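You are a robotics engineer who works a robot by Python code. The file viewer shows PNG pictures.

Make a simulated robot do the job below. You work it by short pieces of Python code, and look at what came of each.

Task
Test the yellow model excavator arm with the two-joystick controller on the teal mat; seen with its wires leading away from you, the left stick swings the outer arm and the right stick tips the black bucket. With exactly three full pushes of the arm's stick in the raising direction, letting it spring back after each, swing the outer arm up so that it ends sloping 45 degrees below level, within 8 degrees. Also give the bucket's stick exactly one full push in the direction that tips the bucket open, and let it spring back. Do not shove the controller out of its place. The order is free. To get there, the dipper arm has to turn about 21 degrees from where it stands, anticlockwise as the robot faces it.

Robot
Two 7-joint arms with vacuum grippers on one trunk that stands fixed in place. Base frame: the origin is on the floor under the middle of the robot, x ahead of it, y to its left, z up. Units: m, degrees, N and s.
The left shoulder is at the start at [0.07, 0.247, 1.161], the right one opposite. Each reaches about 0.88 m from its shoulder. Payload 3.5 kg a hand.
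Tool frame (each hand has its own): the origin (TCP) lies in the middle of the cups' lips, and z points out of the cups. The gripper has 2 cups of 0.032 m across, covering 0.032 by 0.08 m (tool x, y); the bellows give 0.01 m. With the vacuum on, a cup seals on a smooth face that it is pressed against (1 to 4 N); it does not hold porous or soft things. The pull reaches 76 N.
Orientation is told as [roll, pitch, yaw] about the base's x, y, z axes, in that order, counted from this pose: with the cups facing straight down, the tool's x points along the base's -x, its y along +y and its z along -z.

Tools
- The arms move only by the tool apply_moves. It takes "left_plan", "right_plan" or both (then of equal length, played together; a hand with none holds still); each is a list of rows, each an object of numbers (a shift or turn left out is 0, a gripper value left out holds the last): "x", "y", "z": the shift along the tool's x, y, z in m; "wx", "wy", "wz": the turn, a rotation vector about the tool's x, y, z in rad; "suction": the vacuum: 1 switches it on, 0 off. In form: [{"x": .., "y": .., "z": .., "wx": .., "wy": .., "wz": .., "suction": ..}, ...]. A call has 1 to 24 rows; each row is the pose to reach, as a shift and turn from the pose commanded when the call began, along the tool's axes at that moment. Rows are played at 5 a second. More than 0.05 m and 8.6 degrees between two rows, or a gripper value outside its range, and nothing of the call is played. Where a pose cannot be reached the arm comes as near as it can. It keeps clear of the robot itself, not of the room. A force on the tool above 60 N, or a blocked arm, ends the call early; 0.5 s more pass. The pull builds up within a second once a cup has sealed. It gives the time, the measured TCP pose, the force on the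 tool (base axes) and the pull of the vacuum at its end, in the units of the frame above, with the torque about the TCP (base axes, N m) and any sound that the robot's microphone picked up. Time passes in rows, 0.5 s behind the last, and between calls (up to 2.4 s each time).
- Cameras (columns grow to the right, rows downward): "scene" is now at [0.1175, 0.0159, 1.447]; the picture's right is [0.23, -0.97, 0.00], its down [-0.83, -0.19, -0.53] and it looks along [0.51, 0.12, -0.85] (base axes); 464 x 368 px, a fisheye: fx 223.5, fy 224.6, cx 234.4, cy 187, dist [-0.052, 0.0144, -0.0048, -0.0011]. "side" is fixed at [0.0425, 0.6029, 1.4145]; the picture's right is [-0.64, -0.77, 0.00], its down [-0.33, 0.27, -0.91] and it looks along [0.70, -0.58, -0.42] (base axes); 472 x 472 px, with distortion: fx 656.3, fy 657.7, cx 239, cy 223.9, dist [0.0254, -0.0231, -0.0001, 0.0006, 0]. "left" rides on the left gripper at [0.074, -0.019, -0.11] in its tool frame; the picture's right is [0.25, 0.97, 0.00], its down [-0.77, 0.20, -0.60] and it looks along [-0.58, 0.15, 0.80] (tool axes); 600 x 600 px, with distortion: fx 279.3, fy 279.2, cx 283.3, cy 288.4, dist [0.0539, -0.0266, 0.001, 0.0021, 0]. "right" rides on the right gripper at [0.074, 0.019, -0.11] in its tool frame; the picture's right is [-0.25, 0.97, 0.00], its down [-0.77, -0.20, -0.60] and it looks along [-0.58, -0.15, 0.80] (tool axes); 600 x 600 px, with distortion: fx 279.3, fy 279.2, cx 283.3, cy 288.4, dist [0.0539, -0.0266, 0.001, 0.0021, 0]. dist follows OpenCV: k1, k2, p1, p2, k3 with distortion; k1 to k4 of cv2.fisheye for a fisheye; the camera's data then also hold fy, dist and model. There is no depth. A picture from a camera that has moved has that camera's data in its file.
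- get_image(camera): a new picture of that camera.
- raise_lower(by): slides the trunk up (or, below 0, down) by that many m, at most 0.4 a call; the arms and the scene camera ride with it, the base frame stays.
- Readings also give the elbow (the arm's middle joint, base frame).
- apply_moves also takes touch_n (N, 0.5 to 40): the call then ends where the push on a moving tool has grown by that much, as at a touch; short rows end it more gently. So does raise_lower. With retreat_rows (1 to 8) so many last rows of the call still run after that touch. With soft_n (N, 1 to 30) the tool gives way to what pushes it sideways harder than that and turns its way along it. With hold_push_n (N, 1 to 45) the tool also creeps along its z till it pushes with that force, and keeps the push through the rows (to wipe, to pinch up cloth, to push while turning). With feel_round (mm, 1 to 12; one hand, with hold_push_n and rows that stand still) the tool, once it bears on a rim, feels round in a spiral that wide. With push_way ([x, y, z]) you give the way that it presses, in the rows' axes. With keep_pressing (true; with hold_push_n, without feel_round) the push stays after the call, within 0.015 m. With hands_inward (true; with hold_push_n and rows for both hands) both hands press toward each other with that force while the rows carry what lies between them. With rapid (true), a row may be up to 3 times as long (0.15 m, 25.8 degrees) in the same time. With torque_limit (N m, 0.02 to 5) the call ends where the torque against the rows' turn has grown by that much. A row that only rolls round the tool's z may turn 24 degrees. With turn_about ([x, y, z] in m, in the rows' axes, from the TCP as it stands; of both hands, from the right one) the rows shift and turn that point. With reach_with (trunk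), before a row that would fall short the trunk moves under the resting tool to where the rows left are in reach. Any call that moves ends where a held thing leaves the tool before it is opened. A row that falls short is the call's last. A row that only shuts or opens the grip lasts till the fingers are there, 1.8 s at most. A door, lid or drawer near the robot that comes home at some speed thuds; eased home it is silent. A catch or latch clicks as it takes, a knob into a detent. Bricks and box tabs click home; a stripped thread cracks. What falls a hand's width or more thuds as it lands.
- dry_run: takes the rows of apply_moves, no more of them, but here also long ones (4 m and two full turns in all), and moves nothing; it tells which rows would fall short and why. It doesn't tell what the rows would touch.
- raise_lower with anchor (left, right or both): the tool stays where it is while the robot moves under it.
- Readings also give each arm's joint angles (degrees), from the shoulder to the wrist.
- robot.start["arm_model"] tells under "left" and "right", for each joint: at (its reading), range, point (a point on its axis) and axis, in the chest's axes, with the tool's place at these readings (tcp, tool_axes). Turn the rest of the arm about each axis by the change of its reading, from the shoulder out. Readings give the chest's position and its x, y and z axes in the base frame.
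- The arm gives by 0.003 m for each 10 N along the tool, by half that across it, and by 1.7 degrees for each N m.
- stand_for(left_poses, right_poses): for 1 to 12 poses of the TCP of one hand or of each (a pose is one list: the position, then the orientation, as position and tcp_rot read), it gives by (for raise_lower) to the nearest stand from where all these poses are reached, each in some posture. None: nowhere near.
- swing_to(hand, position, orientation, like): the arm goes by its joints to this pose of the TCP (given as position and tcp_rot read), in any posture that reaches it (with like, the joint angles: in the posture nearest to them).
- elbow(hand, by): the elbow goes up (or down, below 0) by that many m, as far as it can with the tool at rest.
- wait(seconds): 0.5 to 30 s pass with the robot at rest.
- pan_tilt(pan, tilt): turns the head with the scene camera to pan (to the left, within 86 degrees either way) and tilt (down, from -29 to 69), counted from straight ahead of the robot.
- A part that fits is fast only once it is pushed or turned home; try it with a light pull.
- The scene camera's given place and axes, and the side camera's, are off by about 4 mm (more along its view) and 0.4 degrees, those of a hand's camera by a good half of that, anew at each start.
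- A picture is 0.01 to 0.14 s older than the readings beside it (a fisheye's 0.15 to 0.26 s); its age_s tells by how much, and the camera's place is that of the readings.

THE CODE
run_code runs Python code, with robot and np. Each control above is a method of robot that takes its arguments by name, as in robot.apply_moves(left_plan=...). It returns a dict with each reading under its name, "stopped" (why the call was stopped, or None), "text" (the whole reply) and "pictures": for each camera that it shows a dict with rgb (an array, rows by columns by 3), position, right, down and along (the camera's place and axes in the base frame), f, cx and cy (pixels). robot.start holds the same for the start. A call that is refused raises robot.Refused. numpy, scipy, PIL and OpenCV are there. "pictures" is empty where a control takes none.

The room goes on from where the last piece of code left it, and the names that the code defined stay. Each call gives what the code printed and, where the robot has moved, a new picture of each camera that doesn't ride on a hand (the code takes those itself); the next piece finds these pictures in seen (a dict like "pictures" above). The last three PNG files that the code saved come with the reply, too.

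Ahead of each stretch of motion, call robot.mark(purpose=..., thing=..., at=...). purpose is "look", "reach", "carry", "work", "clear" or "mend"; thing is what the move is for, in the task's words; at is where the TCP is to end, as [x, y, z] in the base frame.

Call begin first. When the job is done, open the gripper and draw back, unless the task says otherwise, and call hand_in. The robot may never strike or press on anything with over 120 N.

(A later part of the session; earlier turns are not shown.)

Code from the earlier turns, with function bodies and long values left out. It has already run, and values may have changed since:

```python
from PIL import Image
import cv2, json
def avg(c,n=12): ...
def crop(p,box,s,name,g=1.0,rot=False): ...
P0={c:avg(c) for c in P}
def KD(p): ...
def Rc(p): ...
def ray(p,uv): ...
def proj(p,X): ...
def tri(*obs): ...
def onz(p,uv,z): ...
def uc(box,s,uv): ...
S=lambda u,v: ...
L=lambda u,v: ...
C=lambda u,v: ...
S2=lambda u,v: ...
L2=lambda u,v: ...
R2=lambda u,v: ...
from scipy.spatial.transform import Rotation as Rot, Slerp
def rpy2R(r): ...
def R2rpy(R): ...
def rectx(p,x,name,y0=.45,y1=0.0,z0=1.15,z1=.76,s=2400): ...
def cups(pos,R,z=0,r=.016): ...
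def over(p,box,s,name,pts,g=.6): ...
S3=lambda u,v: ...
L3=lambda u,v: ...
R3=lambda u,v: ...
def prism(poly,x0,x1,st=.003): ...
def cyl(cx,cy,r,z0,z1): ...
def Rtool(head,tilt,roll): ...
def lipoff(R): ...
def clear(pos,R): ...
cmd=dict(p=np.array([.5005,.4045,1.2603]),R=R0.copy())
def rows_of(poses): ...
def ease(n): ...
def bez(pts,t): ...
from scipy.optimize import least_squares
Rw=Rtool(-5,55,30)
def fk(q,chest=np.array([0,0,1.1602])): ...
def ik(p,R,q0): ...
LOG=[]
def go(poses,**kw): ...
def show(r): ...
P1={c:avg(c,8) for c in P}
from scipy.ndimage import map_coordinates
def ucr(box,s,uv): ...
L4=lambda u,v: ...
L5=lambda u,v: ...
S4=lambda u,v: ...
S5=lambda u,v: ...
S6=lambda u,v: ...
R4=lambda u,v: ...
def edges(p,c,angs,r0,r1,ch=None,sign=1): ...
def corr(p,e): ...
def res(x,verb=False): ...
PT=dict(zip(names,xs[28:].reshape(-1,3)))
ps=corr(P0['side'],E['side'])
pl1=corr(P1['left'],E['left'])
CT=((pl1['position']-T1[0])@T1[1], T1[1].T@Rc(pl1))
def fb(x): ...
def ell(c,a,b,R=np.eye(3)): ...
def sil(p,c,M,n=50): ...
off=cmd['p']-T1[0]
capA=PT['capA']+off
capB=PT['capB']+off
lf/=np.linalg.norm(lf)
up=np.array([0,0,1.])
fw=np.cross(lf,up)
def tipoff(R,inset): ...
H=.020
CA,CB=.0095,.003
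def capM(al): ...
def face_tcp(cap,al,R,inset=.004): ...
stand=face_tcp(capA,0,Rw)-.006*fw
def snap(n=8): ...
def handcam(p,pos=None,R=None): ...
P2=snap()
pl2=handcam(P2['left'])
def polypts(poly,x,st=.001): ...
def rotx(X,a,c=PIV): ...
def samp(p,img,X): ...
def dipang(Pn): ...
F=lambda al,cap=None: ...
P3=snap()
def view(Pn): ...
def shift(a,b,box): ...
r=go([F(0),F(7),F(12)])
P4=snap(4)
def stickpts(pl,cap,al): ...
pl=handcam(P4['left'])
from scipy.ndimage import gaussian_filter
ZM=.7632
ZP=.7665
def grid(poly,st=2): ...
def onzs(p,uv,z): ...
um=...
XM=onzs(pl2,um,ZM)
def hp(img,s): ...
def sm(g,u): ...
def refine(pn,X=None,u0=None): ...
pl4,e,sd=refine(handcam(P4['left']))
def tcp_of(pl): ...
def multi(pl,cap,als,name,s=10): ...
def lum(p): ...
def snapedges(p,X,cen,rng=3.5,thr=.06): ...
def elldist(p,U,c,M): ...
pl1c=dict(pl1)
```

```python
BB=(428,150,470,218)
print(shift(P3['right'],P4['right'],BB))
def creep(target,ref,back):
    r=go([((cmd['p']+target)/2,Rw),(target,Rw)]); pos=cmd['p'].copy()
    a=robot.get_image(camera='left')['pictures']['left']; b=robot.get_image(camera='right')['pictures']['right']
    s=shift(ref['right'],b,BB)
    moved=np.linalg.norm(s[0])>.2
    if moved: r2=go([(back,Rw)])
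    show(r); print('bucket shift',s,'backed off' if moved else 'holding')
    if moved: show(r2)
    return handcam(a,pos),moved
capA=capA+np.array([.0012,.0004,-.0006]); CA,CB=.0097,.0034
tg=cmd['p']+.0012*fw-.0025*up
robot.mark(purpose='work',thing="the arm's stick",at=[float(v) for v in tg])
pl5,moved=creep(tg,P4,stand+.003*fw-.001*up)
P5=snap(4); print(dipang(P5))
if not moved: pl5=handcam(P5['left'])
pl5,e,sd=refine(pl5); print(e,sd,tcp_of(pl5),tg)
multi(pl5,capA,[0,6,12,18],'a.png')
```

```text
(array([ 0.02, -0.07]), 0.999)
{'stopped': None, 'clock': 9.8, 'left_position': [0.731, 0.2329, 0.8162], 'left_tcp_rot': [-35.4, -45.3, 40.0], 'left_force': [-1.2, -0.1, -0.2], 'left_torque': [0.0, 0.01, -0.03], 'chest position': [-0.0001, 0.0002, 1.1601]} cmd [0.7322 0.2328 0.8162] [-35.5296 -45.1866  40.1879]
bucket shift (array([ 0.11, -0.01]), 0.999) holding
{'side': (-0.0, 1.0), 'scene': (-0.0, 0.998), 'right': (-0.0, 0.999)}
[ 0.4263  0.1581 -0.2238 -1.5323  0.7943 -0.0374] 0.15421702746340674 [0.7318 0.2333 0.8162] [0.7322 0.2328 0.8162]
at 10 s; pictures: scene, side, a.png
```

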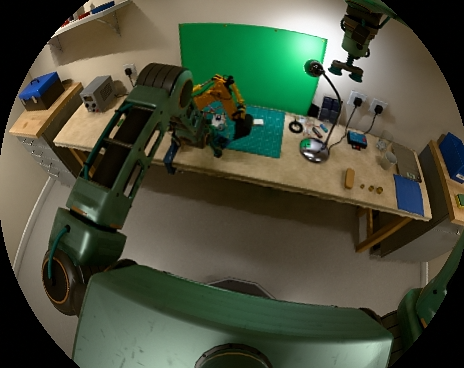

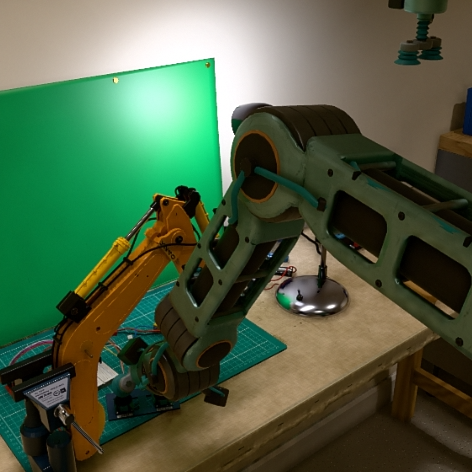

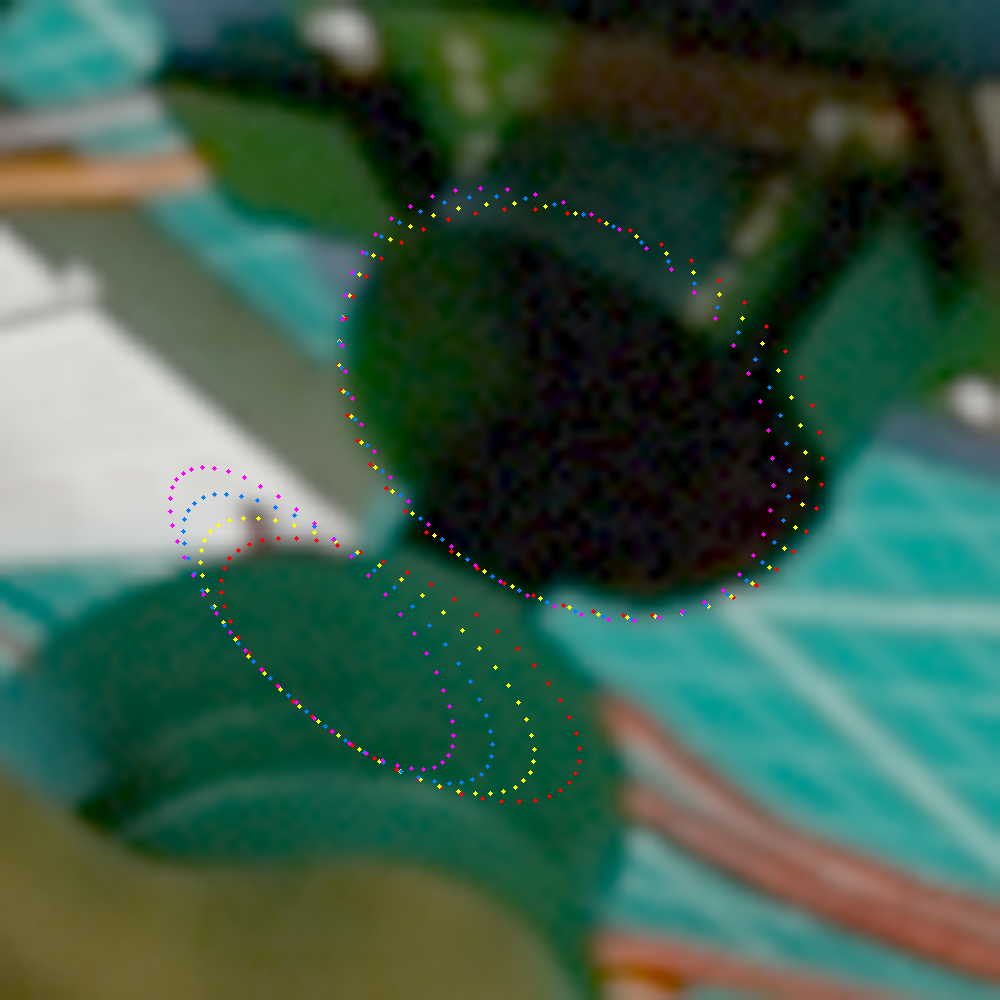

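```python
def virt(pl,cen,half=.028,n=480,g=.4,ref=None):
    o=(pl if ref is None else ref)['position'];d=cen-o;d/=np.linalg.norm(d);rt=np.cross(d,up);rt/=np.linalg.norm(rt);u2=np.cross(rt,d)
    a=np.linspace(-half,half,n);A,B=np.meshgrid(a,-a);X=cen+A.reshape(-1,1)*rt+B.reshape(-1,1)*u2
    u=proj(pl,X).reshape(n,n,2).astype(np.float32)
    return cv2.remap((255*(pl['rgb']/255.)**g).astype(np.float32),u[...,0],u[...,1],cv2.INTER_CUBIC).clip(0,255).astype(np.uint8)
def gridl(im,k=60):
    im=im.copy()
    for i in range(k,im.shape[0],k):
        for j in range(k,im.shape[1],k): cv2.circle(im,(j,i),1,(255,0,0),-1)
    return im
P5=snap(16); pl5,e,sd=refine(handcam(P5['left']))
Image.fromarray(np.hstack([gridl(virt(p,capA-.013*up,n=540)) for p in(pl2,pl4,pl5)])).save('a.png')
def withimg(c,p): q=dict(c);q['rgb']=p['rgb'];return q
Image.fromarray(np.hstack([gridl(virt(withimg(ps,p['side']),capA-off-.008*up,.035,540)) for p in(P0,P4,P5)])).save('b.png')
uc_=grid([(235,78),(338,40),(372,150),(385,200),(325,190),(332,168),(335,120),(290,105),(258,112)]); XC=onzs(pl2,uc_,ZP+.001)
def ctrl(pl):
    e=np.zeros(3);cen=(capA+capB)/2
    for s in(3,1.5,.8):
        a=sm(hp(P2['left']['rgb'],s),uc_);g=hp(pl['rgb'],s)
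        f=lambda e:(sm(g,proj(pl,(XC-cen)@Rot.from_euler('z',e[2],degrees=True).as_matrix().T+cen+(e[0]*fw+e[1]*lf)*1e-3))-a)/a.std()
        so=least_squares(f,e,loss='soft_l1',f_scale=.3,max_nfev=20);e=so.x
    return e
print(ctrl(pl4),ctrl(pl5))
```

```text
[-0.0838  0.0065  0.0073] [-0.0803 -0.0318  0.0513]
at 10 s; pictures: a.png, b.png
```

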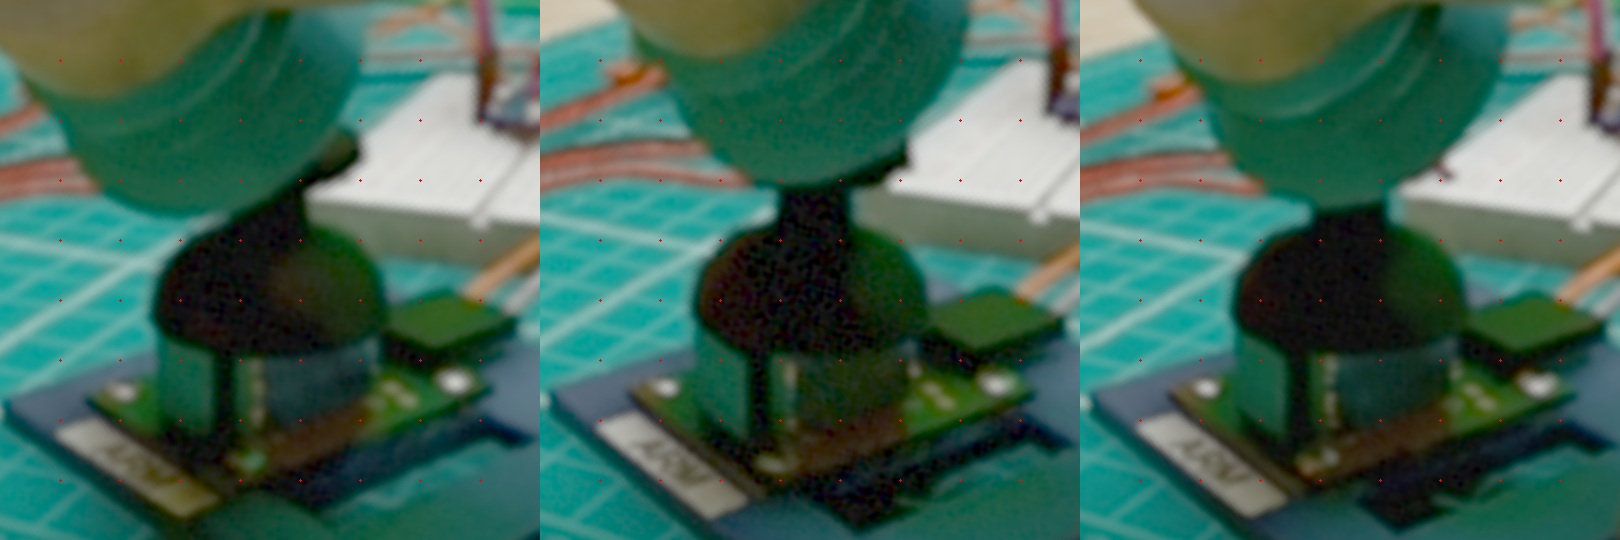

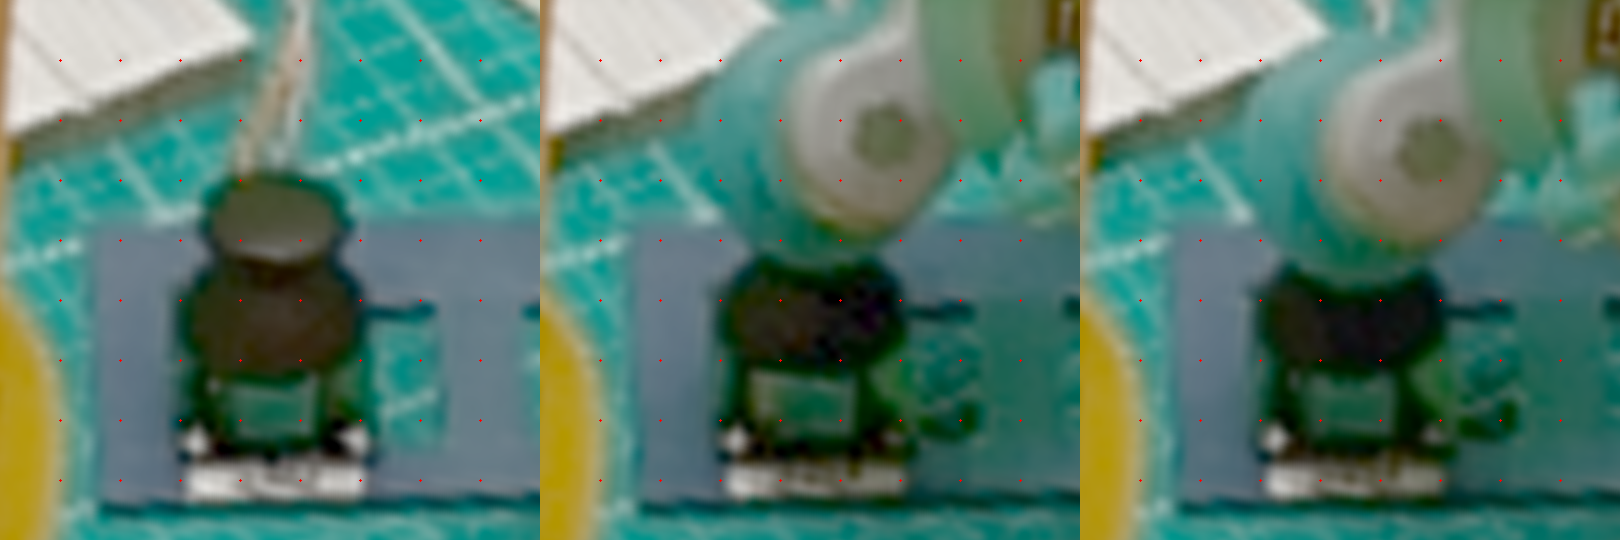

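```python
for n,b in dict(boltP=(332,312,358,338),boltM=(212,290,242,318),stem=(262,296,312,335),body=(300,375,385,420)).items():
    print(n,[shift(P2['left'],p['left'],b) for p in(P0,P1,P3,P4,P5)])
print(proj(pl5,tcp_of(pl5)+Rw@np.array([0,.024,-.0284]))-proj(pl5,tcp_of(pl5)+Rw@np.array([0,.024,-.0274])))
print('cap in tool',(capA-tcp_of(pl5))@Rw, 'support',(face_tcp(capA,0,Rw)+tipoff(Rw,.004)-tcp_of(pl5))@Rw)
r=robot.wait(seconds=1.0); show(r)
Image.fromarray(np.hstack([cv2.resize((255*(p['left']['rgb'][220:350,190:390]/255)**.5).astype(np.uint8),None,fx=4,fy=4,interpolation=cv2.INTER_CUBIC) for p in(P2,P5)])).save('a.png')
```

```text
boltP [(array([10.48, -9.65]), 0.648), (array([-0.3 ,  0.44]), 0.822), (array([ 0.1 , -0.46]), 0.999), (array([-0.34,  1.57]), 0.968), (array([-0.67,  3.3 ]), 0.972)]
boltM [(array([ 0.18, -0.29]), 0.965), (array([0.03, 0.  ]), 0.998), (array([0.1 , 0.42]), 0.998), (array([-0.43, -0.95]), 0.988), (array([-0.81, -2.1 ]), 0.983)]
stem [(array([-3.26,  1.11]), 0.909), (array([0.01, 0.05]), 0.964), (array([-0.06,  0.05]), 0.999), (array([0.08, 0.27]), 0.993), (array([0.14, 0.75]), 0.99)]
body [(array([-3.82, 17.46]), 0.87), (array([0.  , 0.91]), 0.806), (array([0.02, 0.03]), 1.0), (array([-0.13, -0.01]), 0.997), (array([-0.14, -0.04]), 0.997)]
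[[0.4368 1.7785]]
cap in tool [0.0067 0.0297 0.0046] support [ 0.0108  0.032  -0.0036]
{'stopped': None, 'clock': 10.8, 'left_position': [0.731, 0.2331, 0.8162], 'left_tcp_rot': [-35.4, -45.3, 40.0], 'left_force': [0.6, -0.4, 0.4], 'left_torque': [-0.02, -0.01, 0.02], 'chest position': [-0.0001, 0.0002, 1.1601]} cmd [0.7322 0.2328 0.8162] [-35.5296 -45.1866  40.1879]
at 11 s; pictures: scene, side, a.png
```

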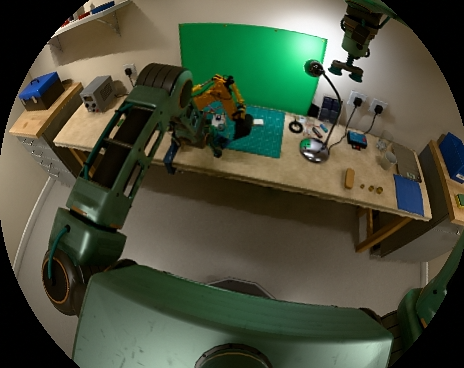

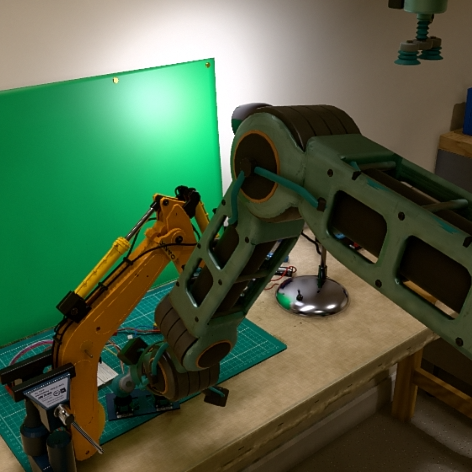

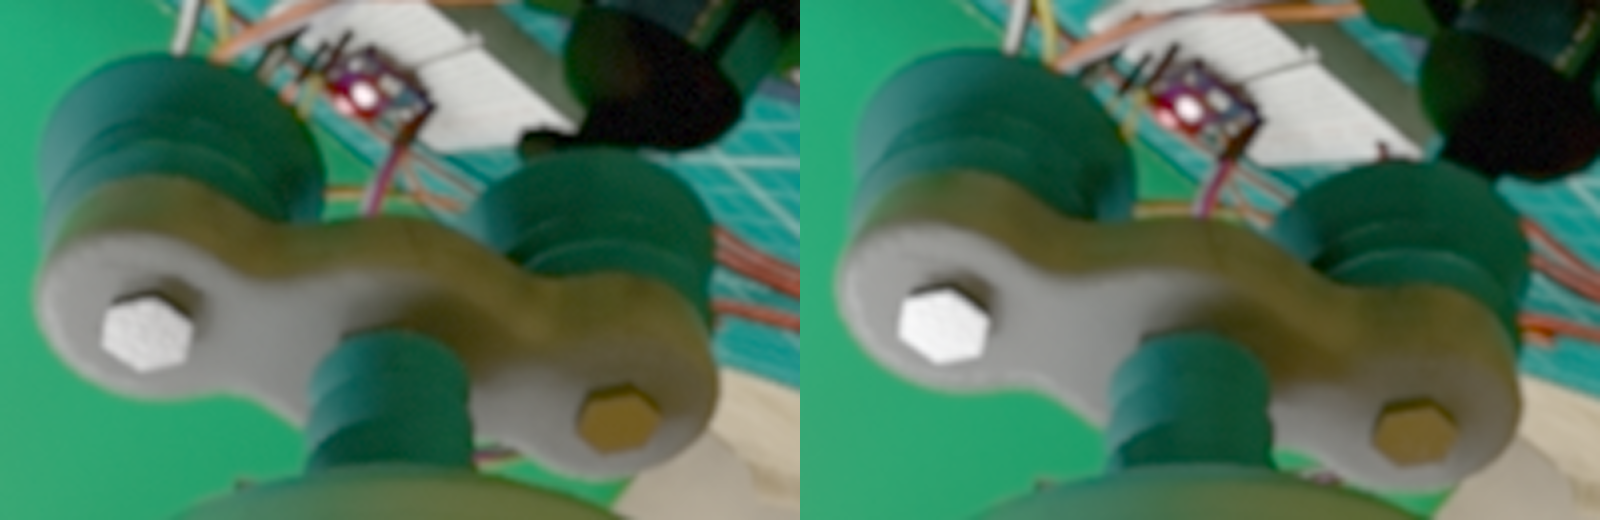

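```python
tg=cmd['p']+.003*fw+.0006*up
robot.mark(purpose='work',thing="the arm's stick",at=[float(v) for v in tg])
pl6,moved=creep(tg,P5,stand+.002*fw-.001*up)
P6=snap(10); print(dipang(P6))
if not moved: pl6=handcam(P6['left'])
pl6,e,sd=refine(pl6); print(e,sd,tcp_of(pl6),tg,'ctrl',ctrl(pl6))
def bolts(p):
    return [shift(P2['left'],p,b) for b in((332,312,358,338),(212,290,242,318))]
print(bolts(pl6))
Image.fromarray(np.hstack([gridl(virt(p,capA-.013*up,n=540)) for p in(pl2,pl5,pl6)])).save('a.png')
Image.fromarray(np.hstack([gridl(virt(withimg(ps,p['side']),capA-off-.008*up,.035,540)) for p in(P0,P5,P6)])).save('b.png')
multi(pl6,capA,[0,6,12,18],'c.png')
```

```text
{'stopped': None, 'clock': 11.5, 'left_position': [0.7334, 0.2306, 0.8168], 'left_tcp_rot': [-35.4, -45.3, 40.0], 'left_force': [0.2, 0.0, -0.5], 'left_torque': [0.04, 0.03, 0.04], 'chest position': [-0.0001, 0.0003, 1.1601]} cmd [0.7235 0.2364 0.8165] [-35.5296 -45.1866  40.1879]
bucket shift (array([-0.29,  0.13]), 0.998) backed off
{'stopped': None, 'clock': 12.1, 'left_position': [0.7227, 0.2353, 0.8181], 'left_tcp_rot': [-35.4, -45.4, 40.1], 'left_force': [0.0, 0.2, 0.9], 'left_torque': [0.02, 0.01, 0.02], 'chest position': [-0.0005, 0.0004, 1.1601]} cmd [0.7235 0.2364 0.8165] [-35.5296 -45.1866  40.1879]
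{'side': (0.4, 0.997), 'scene': (0.2, 0.994), 'right': (1.0, 0.998)}
[ 0.5808  0.4044 -0.5951 -1.129   1.325  -0.486 ] 0.17529195061211306 [0.7341 0.2322 0.8168] [0.735  0.2315 0.8168] ctrl [-0.0973 -0.0058  0.0083]
[(array([-1.02,  3.85]), 0.955), (array([-0.9, -2.4]), 0.974)]
at 12 s; pictures: scene, side, a.png, b.png, c.png
```

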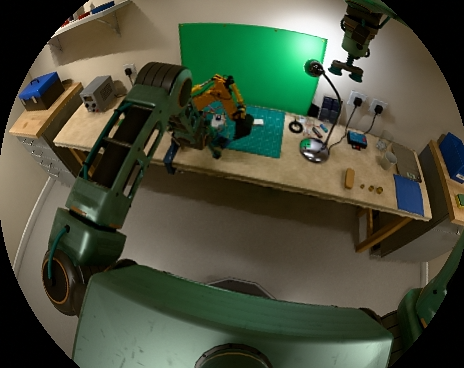

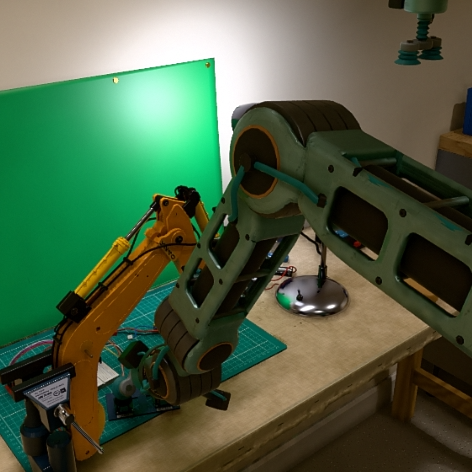

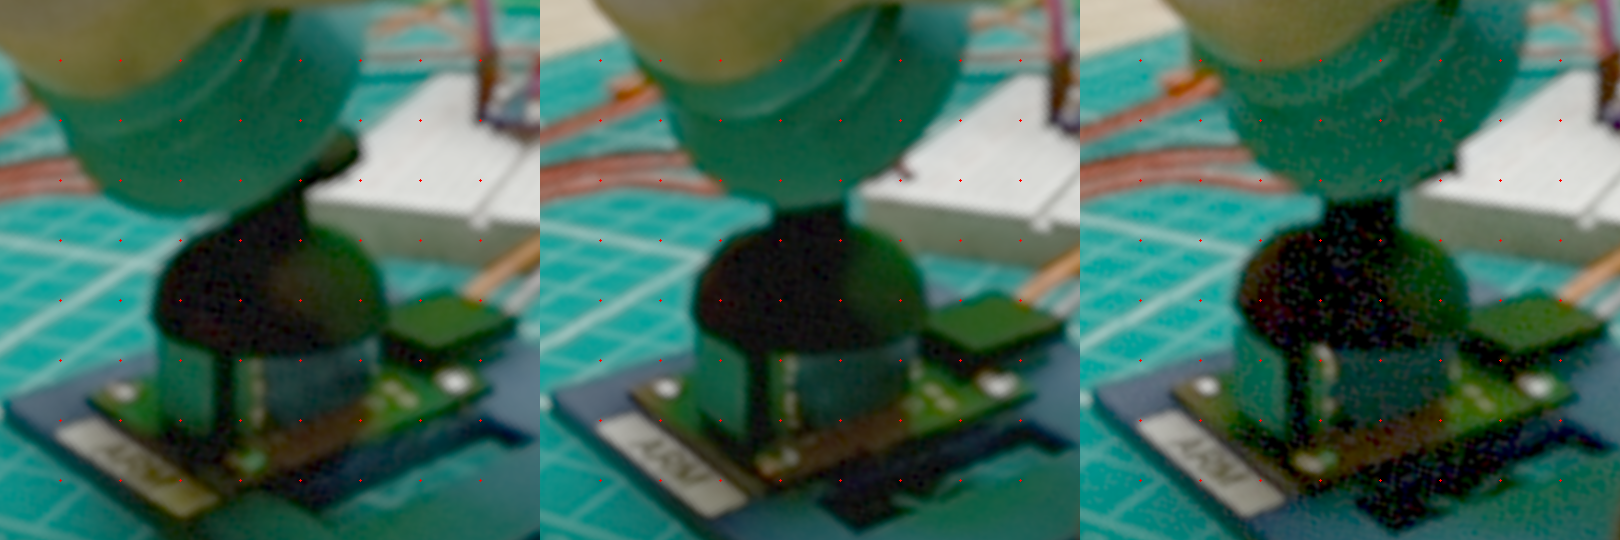

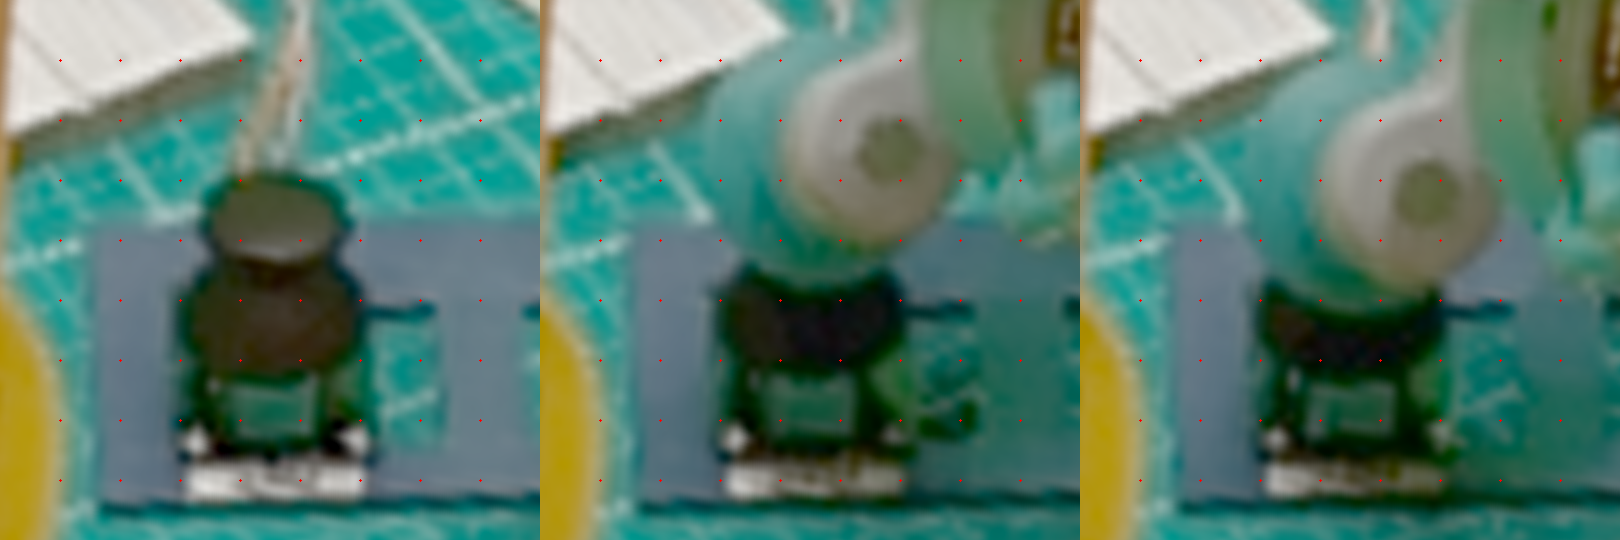

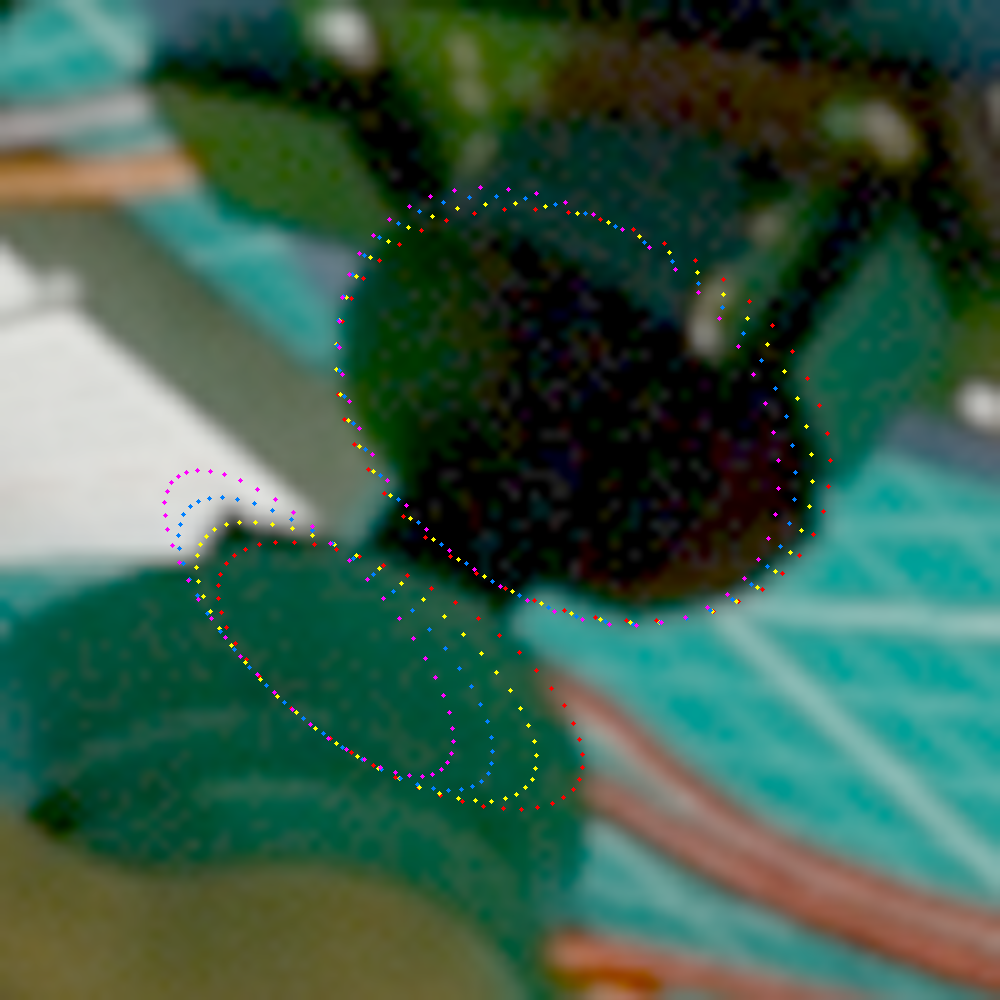

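```python
pl6b,e,sd=refine(handcam(P6['left']))
def tooth(pl):
    g=pl['rgb'][170:260,:70,1]; m=g<90
    if not m.any(): return None
    v,u=np.nonzero(m); return u.max(),170+v[u==u.max()].mean()
print(tooth(pl2),proj(pl2,PT['t4']+off),tooth(pl6b),proj(pl6b,PT['t4']+off))
d_=(tooth(pl6b)[0]-proj(pl6b,PT['t4']+off)[0,0])-(tooth(pl2)[0]-proj(pl2,PT['t4']+off)[0,0]); print('raised by',-d_/13.4)
assert d_<-2
rest=cmd['p'].copy(); p7=tg.copy()
touch=p7-.005*fw-.0006*up; mid=p7+.003*fw+.0004*up; full=p7+.0105*fw+.0007*up
robot.mark(purpose='work',thing="the arm's stick: first full push in the raising direction",at=[float(v) for v in full])
ra=go([(touch,Rw),(mid,Rw),(full,Rw)])
a1=robot.get_image(camera='left')['pictures']['left']
rb=go([(p7-.002*fw,Rw),(rest,Rw)])
show(ra);show(rb)
P7=snap(8); print(dipang(P7))
plf,e,sd=refine(handcam(a1,full)); print(e,sd,tcp_of(plf),full,'ctrl',ctrl(plf),bolts(plf),a1['age_s'])
pl7,e,sd=refine(handcam(P7['left'])); print('ctrl after',ctrl(pl7))
Image.fromarray(np.hstack([gridl(virt(p,capA-.013*up,n=540)) for p in(pl6,plf,pl7)])).save('a.png')
multi(plf,capA,[15,20,25,30],'c.png')
crop(P7['scene'],(170,60,300,180),7,'b.png',.6)
```

```text
(np.int64(22), np.float64(212.0)) [[ 18.82   212.4143]] (np.int64(14), np.float64(209.0)) [[ 16.7228 211.4049]]
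raised by 0.4405096489926085
{'stopped': None, 'clock': 13.0, 'left_position': [0.7447, 0.226, 0.8185], 'left_tcp_rot': [-35.4, -45.5, 40.1], 'left_force': [0.5, 1.1, 0.6], 'left_torque': [-0.02, 0.02, -0.02], 'chest position': [-0.0001, 0.0002, 1.1601]} cmd [0.7235 0.2364 0.8165] [-35.5296 -45.1866  40.1879]
{'stopped': None, 'clock': 14.1, 'left_position': [0.7234, 0.2362, 0.8178], 'left_tcp_rot': [-35.4, -45.5, 40.1], 'left_force': [-0.2, 0.2, -0.3], 'left_torque': [-0.01, -0.03, -0.03], 'chest position': [-0.001, -0.0002, 1.1611]} cmd [0.7235 0.2364 0.8165] [-35.5296 -45.1866  40.1879]
{'side': (4.8, 0.993), 'scene': (5.6, 0.94), 'right': (5.4, 0.989)}
[ 0.1509  0.0176 -0.2965 -0.3625  2.6705 -0.7471] 0.41025072705059606 [0.7441 0.2275 0.8172] [0.7445 0.2272 0.8175] ctrl [ 3.0682  1.8661 -3.1636] [(array([-9.31,  0.46]), 0.747), (array([-1.6 , -6.22]), 0.933)] 0.041
ctrl after [ 3.4228  1.8583 -3.5385]
at 14 s; pictures: scene, side, a.png, c.png, b.png
```

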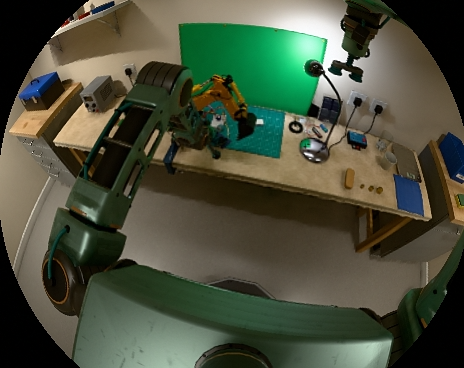

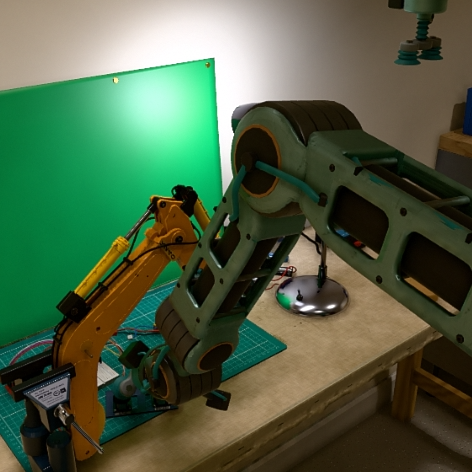

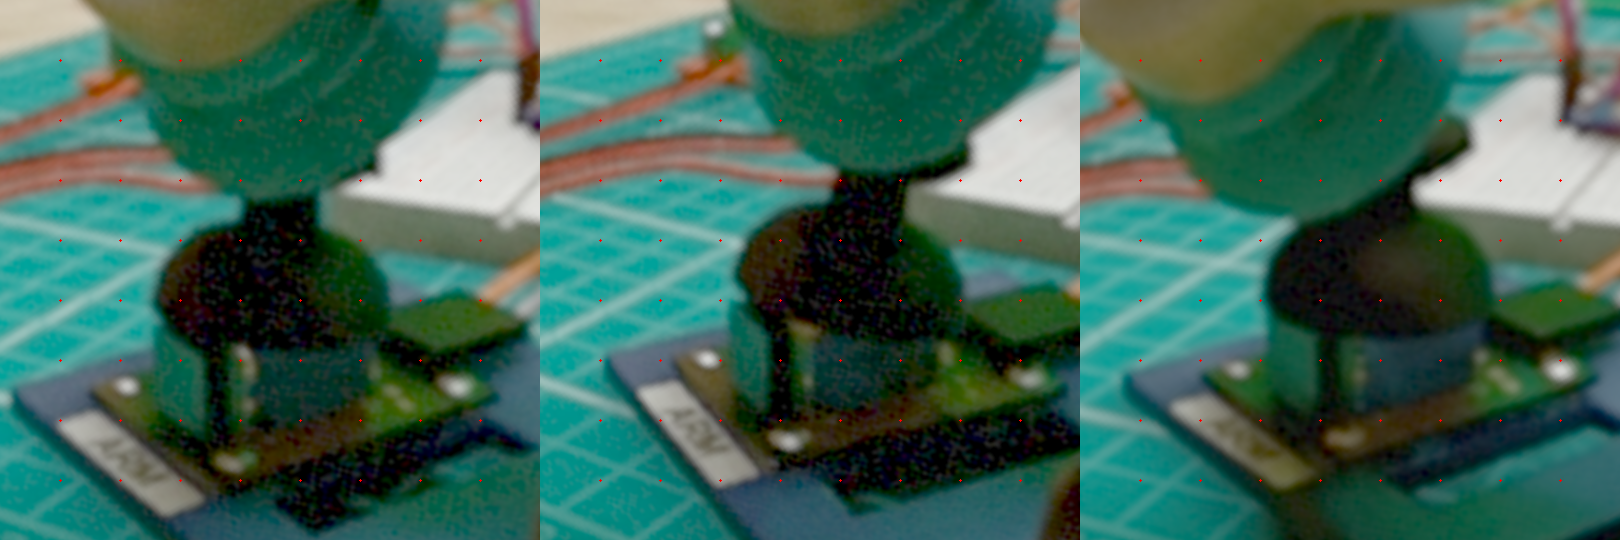

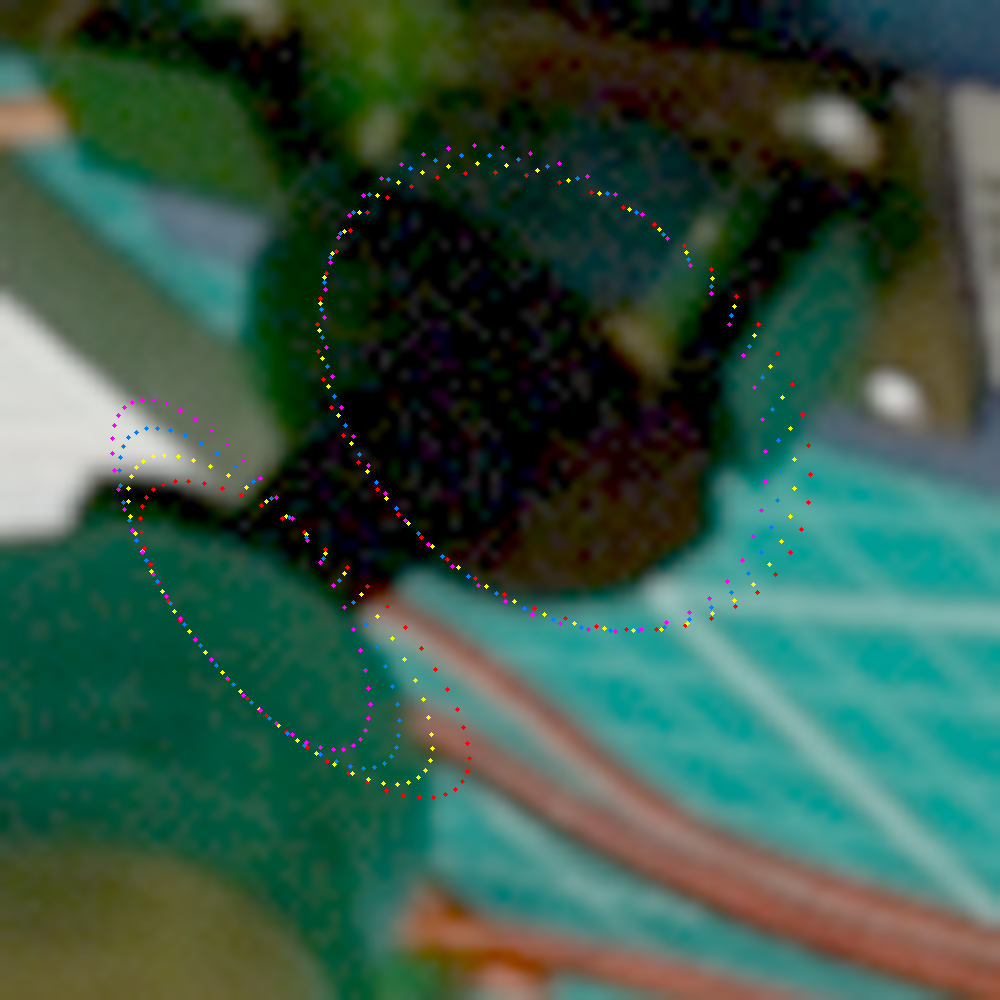

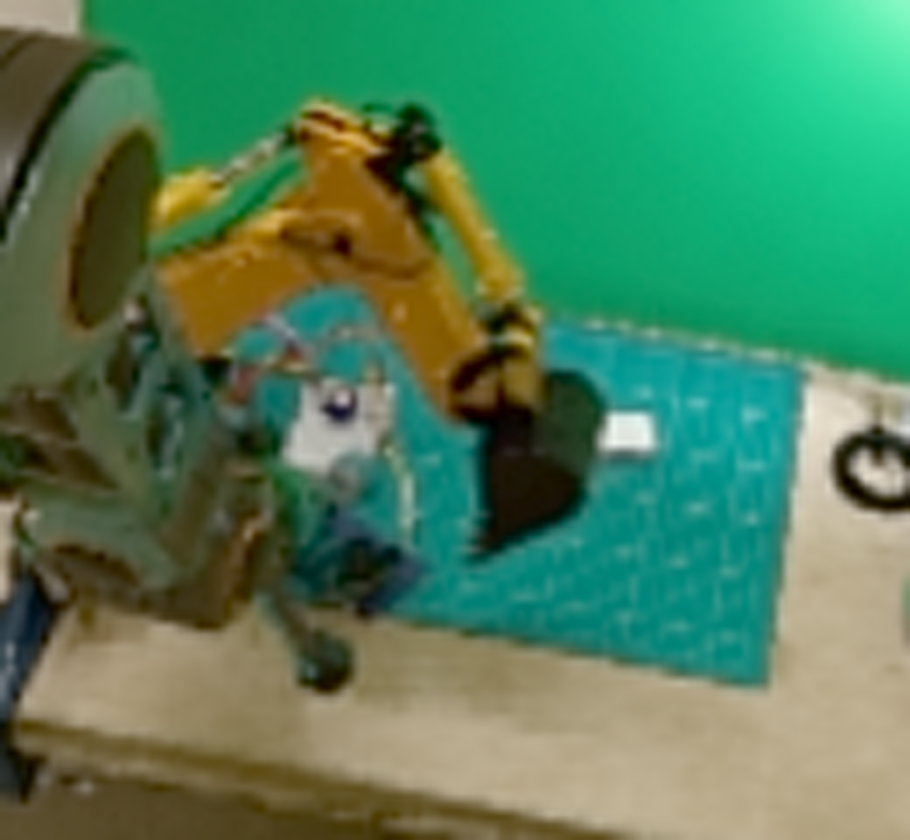

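```python
def den(p,s=.7):
    q=dict(p);q['rgb']=gaussian_filter(p['rgb'].astype(float),(s,s,0));return q
crop(den(plf),(310,180,430,290),9,'a.png',.42)
P7=snap(20); pl7,e,sd=refine(handcam(P7['left']))
crop(pl7,(285,180,405,290),9,'b.png',.42)
crop(plf,(150,0,480,360),3.2,'c.png',.5)
print(ra['text'][:300]); print([l for r_ in LOG for l in r_['text'].split('\n') if ':' not in l or 'sound' in l])
```

```text
clock: 13.0
left_position: [0.7447, 0.226, 0.8185]
left_tcp_rot: [-35.4, -45.5, 40.1]
left_force: [0.5, 1.1, 0.6]
left_torque: [-0.02, 0.02, -0.02]
left_pull: 0.0
left_joint angles: [104.0, -4.5, -6.2, 79.9, -6.7, 31.1, 30.9]
left_elbow: [0.4216, 0.2221, 1.2147]
right_position: [0.5521, -0.1198, 1.2
[]
at 14 s; pictures: a.png, b.png, c.png
```

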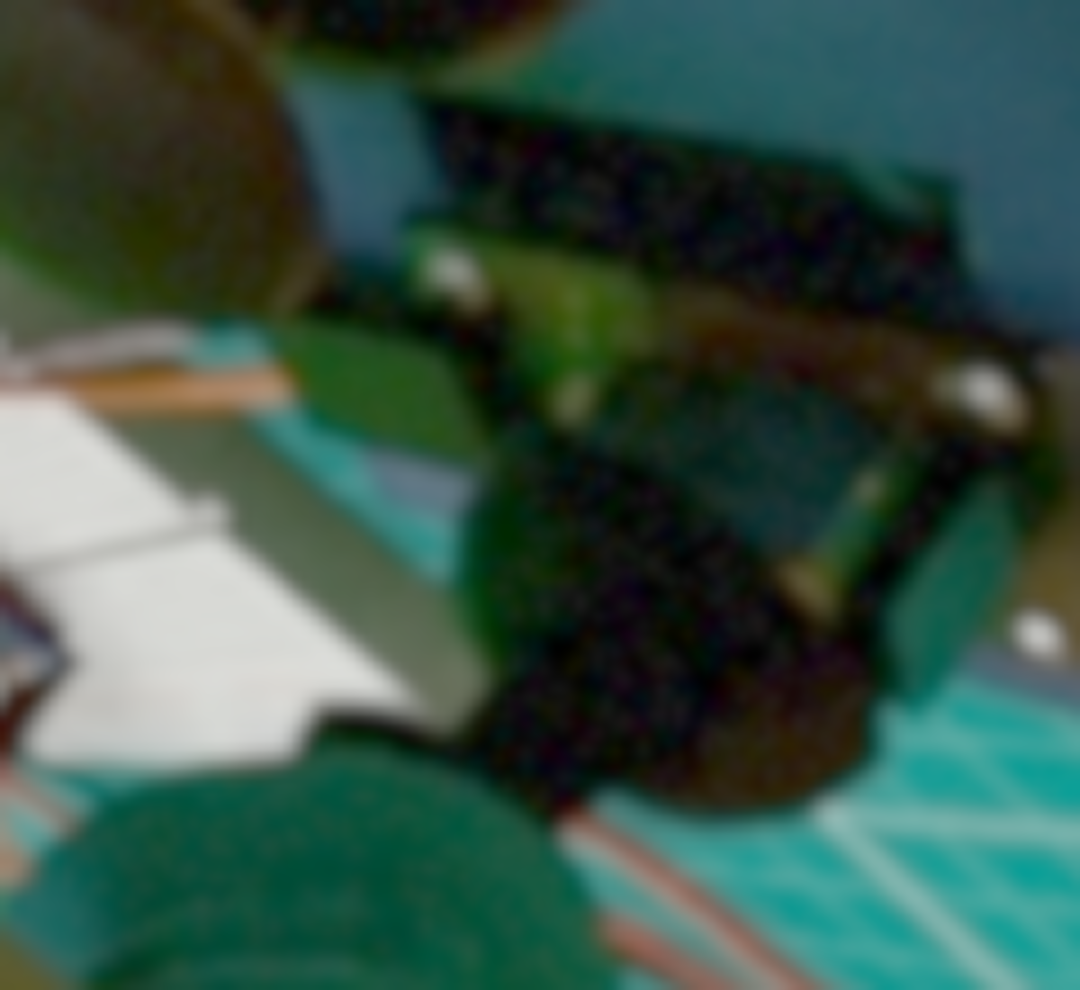

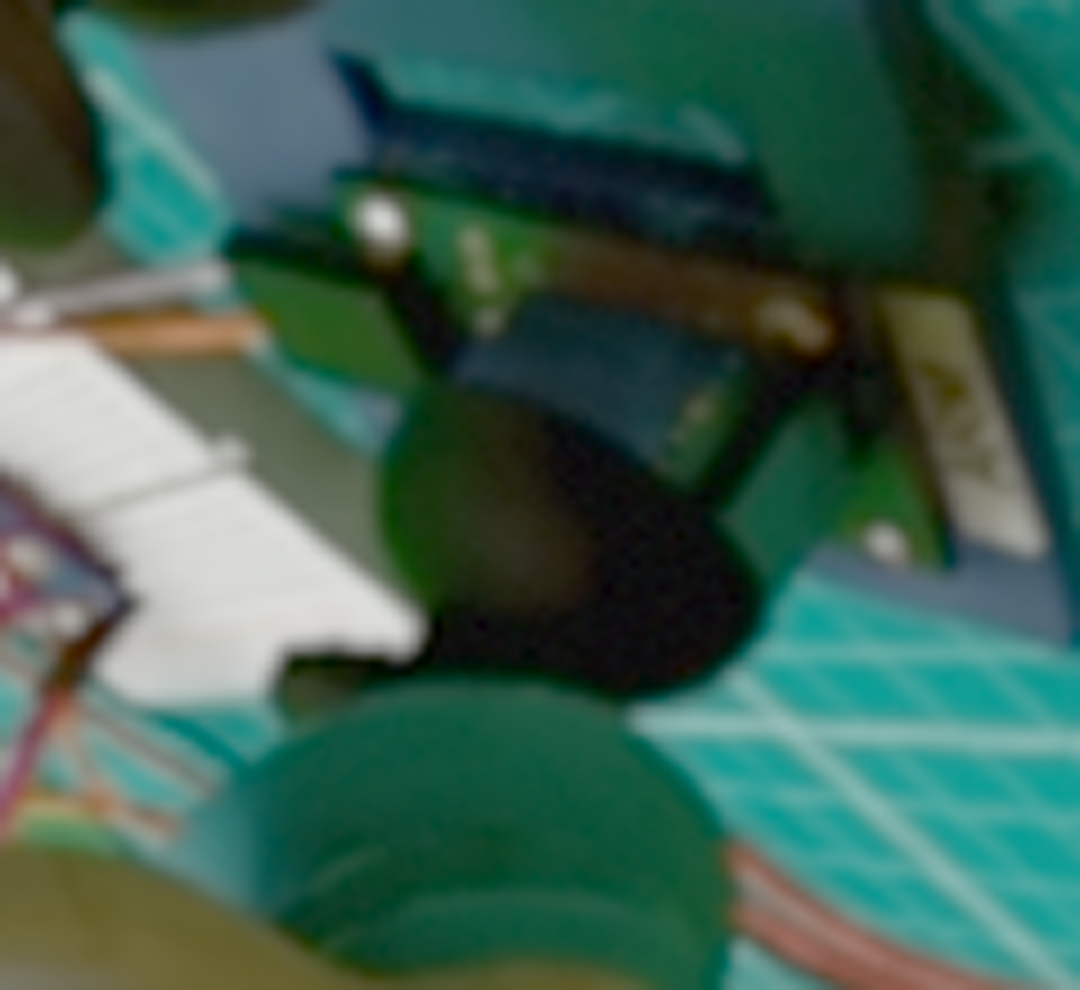

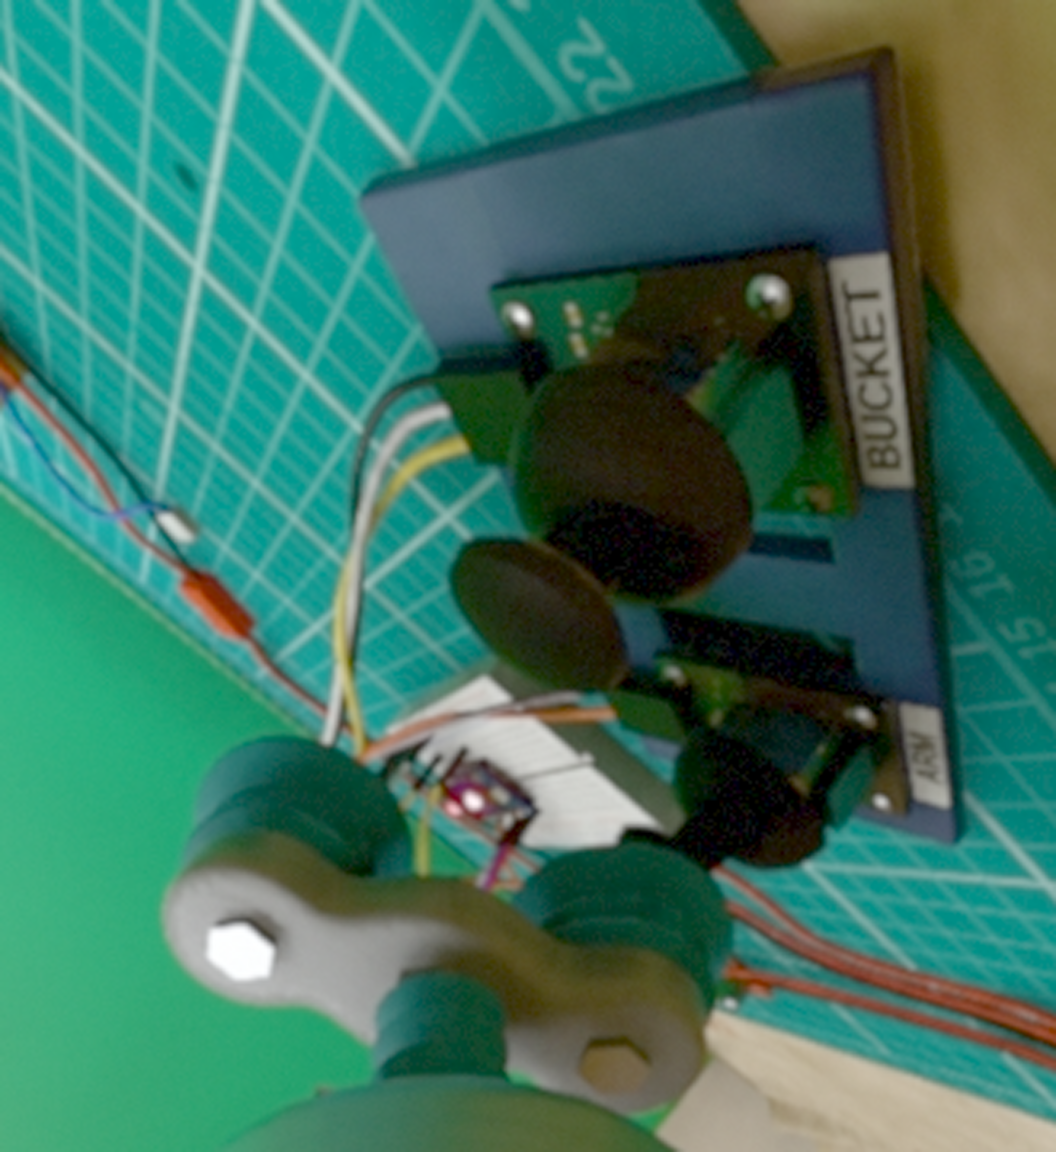

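```python
cen0=(capA+capB)/2; fw0,lf0=fw.copy(),lf.copy(); capA0,capB0=capA.copy(),capB.copy()
def cpose(e):
    Rz=Rot.from_euler('z',e[2],degrees=True).as_matrix(); t=(e[0]*fw0+e[1]*lf0)*1e-3
    return (lambda X:(X-cen0)@Rz.T+cen0+t),Rz
Uf=lambda L_:np.array([uc((310,180),9,q) for q in L_]); U7=lambda L_:np.array([uc((285,180),9,q) for q in L_]); U2=lambda L_:np.array([uc((300,180),8,q) for q in L_])
# local pose of the arm module from its three screws
scr=np.array([onz(pl2,u,.7697) for u in U2([(247,195),(606,258),(715,474)])])
def local(pl,U,e0):
    so=least_squares(lambda e:np.r_[(proj(pl,cpose(e)[0](scr))-U).ravel(),(e-e0)/[.7,.7,.4]],e0); return so.x,so.fun
ef,rf=local(plf,Uf([(452,272),(985,390),(1038,635)]),np.array([3.07,1.87,-3.16])); e7,r7=local(pl7,U7([(380,220),(797,322),(885,541)]),np.array([3.42,1.86,-3.54]))
print(ef,rf,e7,r7)
Df=dict(dome=Uf([(470,500),(460,560),(466,605),(480,645),(495,672),(878,715),(870,755),(845,785),(800,806),(740,816),(680,812),(630,799),(680,485),(740,540),(800,597),(840,632)]),neck=Uf([(490,700),(472,722),(590,795),(565,815)]),cap=Uf([(308,735),(320,716),(350,709),(390,715),(430,729)]))
D7=dict(dome=U7([(398,425),(383,470),(385,520),(400,570),(425,607),(762,590),(757,630),(730,662),(690,688),(650,698),(480,385),(560,408),(640,455),(720,520)]),neck=U7([(425,640),(412,658)]),cap=U7([(276,690),(287,660),(320,651),(370,657)]))
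def necks(p,U,c,ax,r):
    out=[]
    for u in U:
        o,d=ray(p,u);n=np.cross(d,ax);out.append(abs((c-o)@n)/np.linalg.norm(n)*1000-r)
    return np.array(out)
def stres(p,D,base,Rz,sh,Hh,al,be):
    da,db,dz,nr,ca,cb=sh
    Rs=Rot.from_rotvec(Rz@lf0*np.radians(al)-Rz@fw0*np.radians(be)).as_matrix(); pv=base-Hh*1e-3*up; ax=Rs@up
    return np.r_[elldist(p,D['dome'],*ell(pv+ax*(Hh-dz)*1e-3,da*1e-3,db*1e-3,Rs)),necks(p,D['neck'],pv,ax,nr),elldist(p,D['cap'],*ell(pv+ax*Hh*1e-3,ca*1e-3,cb*1e-3,Rs))]
for wb in(100,.02):
  for wH in (.02,):
    def f(x):
        sh=x[:6];b=capA0+x[6:9]*1e-3
        return np.r_[stres(plf,Df,cpose(ef)[0](b),cpose(ef)[1],sh,*x[9:12]),stres(pl7,D7,cpose(e7)[0](b),cpose(e7)[1],sh,x[9],0,0),x[6:9]*.15,(sh[4]-9.8)*1,(sh[5]-3.5)*1,x[11]*wb,(x[9]-20)*wH]
    so=least_squares(f,[12,7,15.5,3.5,9.8,3.5,0,0,0,20,15,0]); print(so.x,np.std(so.fun),np.sqrt(np.diag(np.linalg.inv(so.jac.T@so.jac)))[9:]*np.std(so.fun))
```

```text
[ 3.1545  1.6398 -3.3292] [ 1.0843  0.2901 -1.3288 -0.4229  0.6543  0.2862  0.1207 -0.3289 -0.4231] [ 3.1408  1.8132 -3.6291] [ 0.5008  0.365  -1.1798 -0.601   0.4401  0.5527 -0.3988 -0.0668 -0.2227]
[12.1459  6.3113 15.0607  3.5223  9.5504  3.5434  0.1108 -0.1222 -0.128
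 20.578  12.0478 -0.    ] 0.2969928260553072 [1.431  0.7628 0.003 ]
[12.1572  6.2963 15.0841  3.5232  9.553   3.5354  0.2169 -0.0658 -0.1457
 20.5337 11.8634 -0.2663] 0.2968775713312685 [1.4318 1.1851 1.2613]
at 14 s; pictures: none, as the robot has not moved
```

```python
def boltc(p,c,gold):
    im=gaussian_filter(p['rgb'].astype(float),(.6,.6,0)); c=np.array(c,float)
    for it in range(4):
        u0,v0=c.round().astype(int); w=im[v0-15:v0+16,u0-15:u0+16]; V,U=np.mgrid[v0-15:v0+16,u0-15:u0+16]
        g=w.mean(2); m=g>(g[12:19,12:19].mean()+np.median(g[[0,-1]]))/2
        c=np.array([U[m].mean(),V[m].mean()])
    return c
ims=dict(P2=pl2,P4=pl4,P5=pl5,P6=pl6,Pf=plf,P7=pl7)
tiles=[]
for n,p in ims.items():
    print(n,boltc(p,(226,302),0))
    im=gaussian_filter(p['rgb'].astype(float),(.5,.5,0))[220:355,190:390]
    tiles.append(gridl(cv2.resize(255*(im/255)**.55,None,fx=5,fy=5,interpolation=cv2.INTER_CUBIC).clip(0,255).astype(np.uint8),50))
Image.fromarray(np.vstack([tiles[0],tiles[4]])).save('a.png');Image.fromarray(np.vstack([tiles[2],tiles[3]])).save('b.png')
```

```text
P2 [225.6259 303.8322]
P4 [225.2465 302.8415]
P5 [224.9544 301.7228]
P6 [224.8964 301.35  ]
Pf [224.2115 297.5412]
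P7 [226.0177 305.3074]
at 14 s; pictures: a.png, b.png
```

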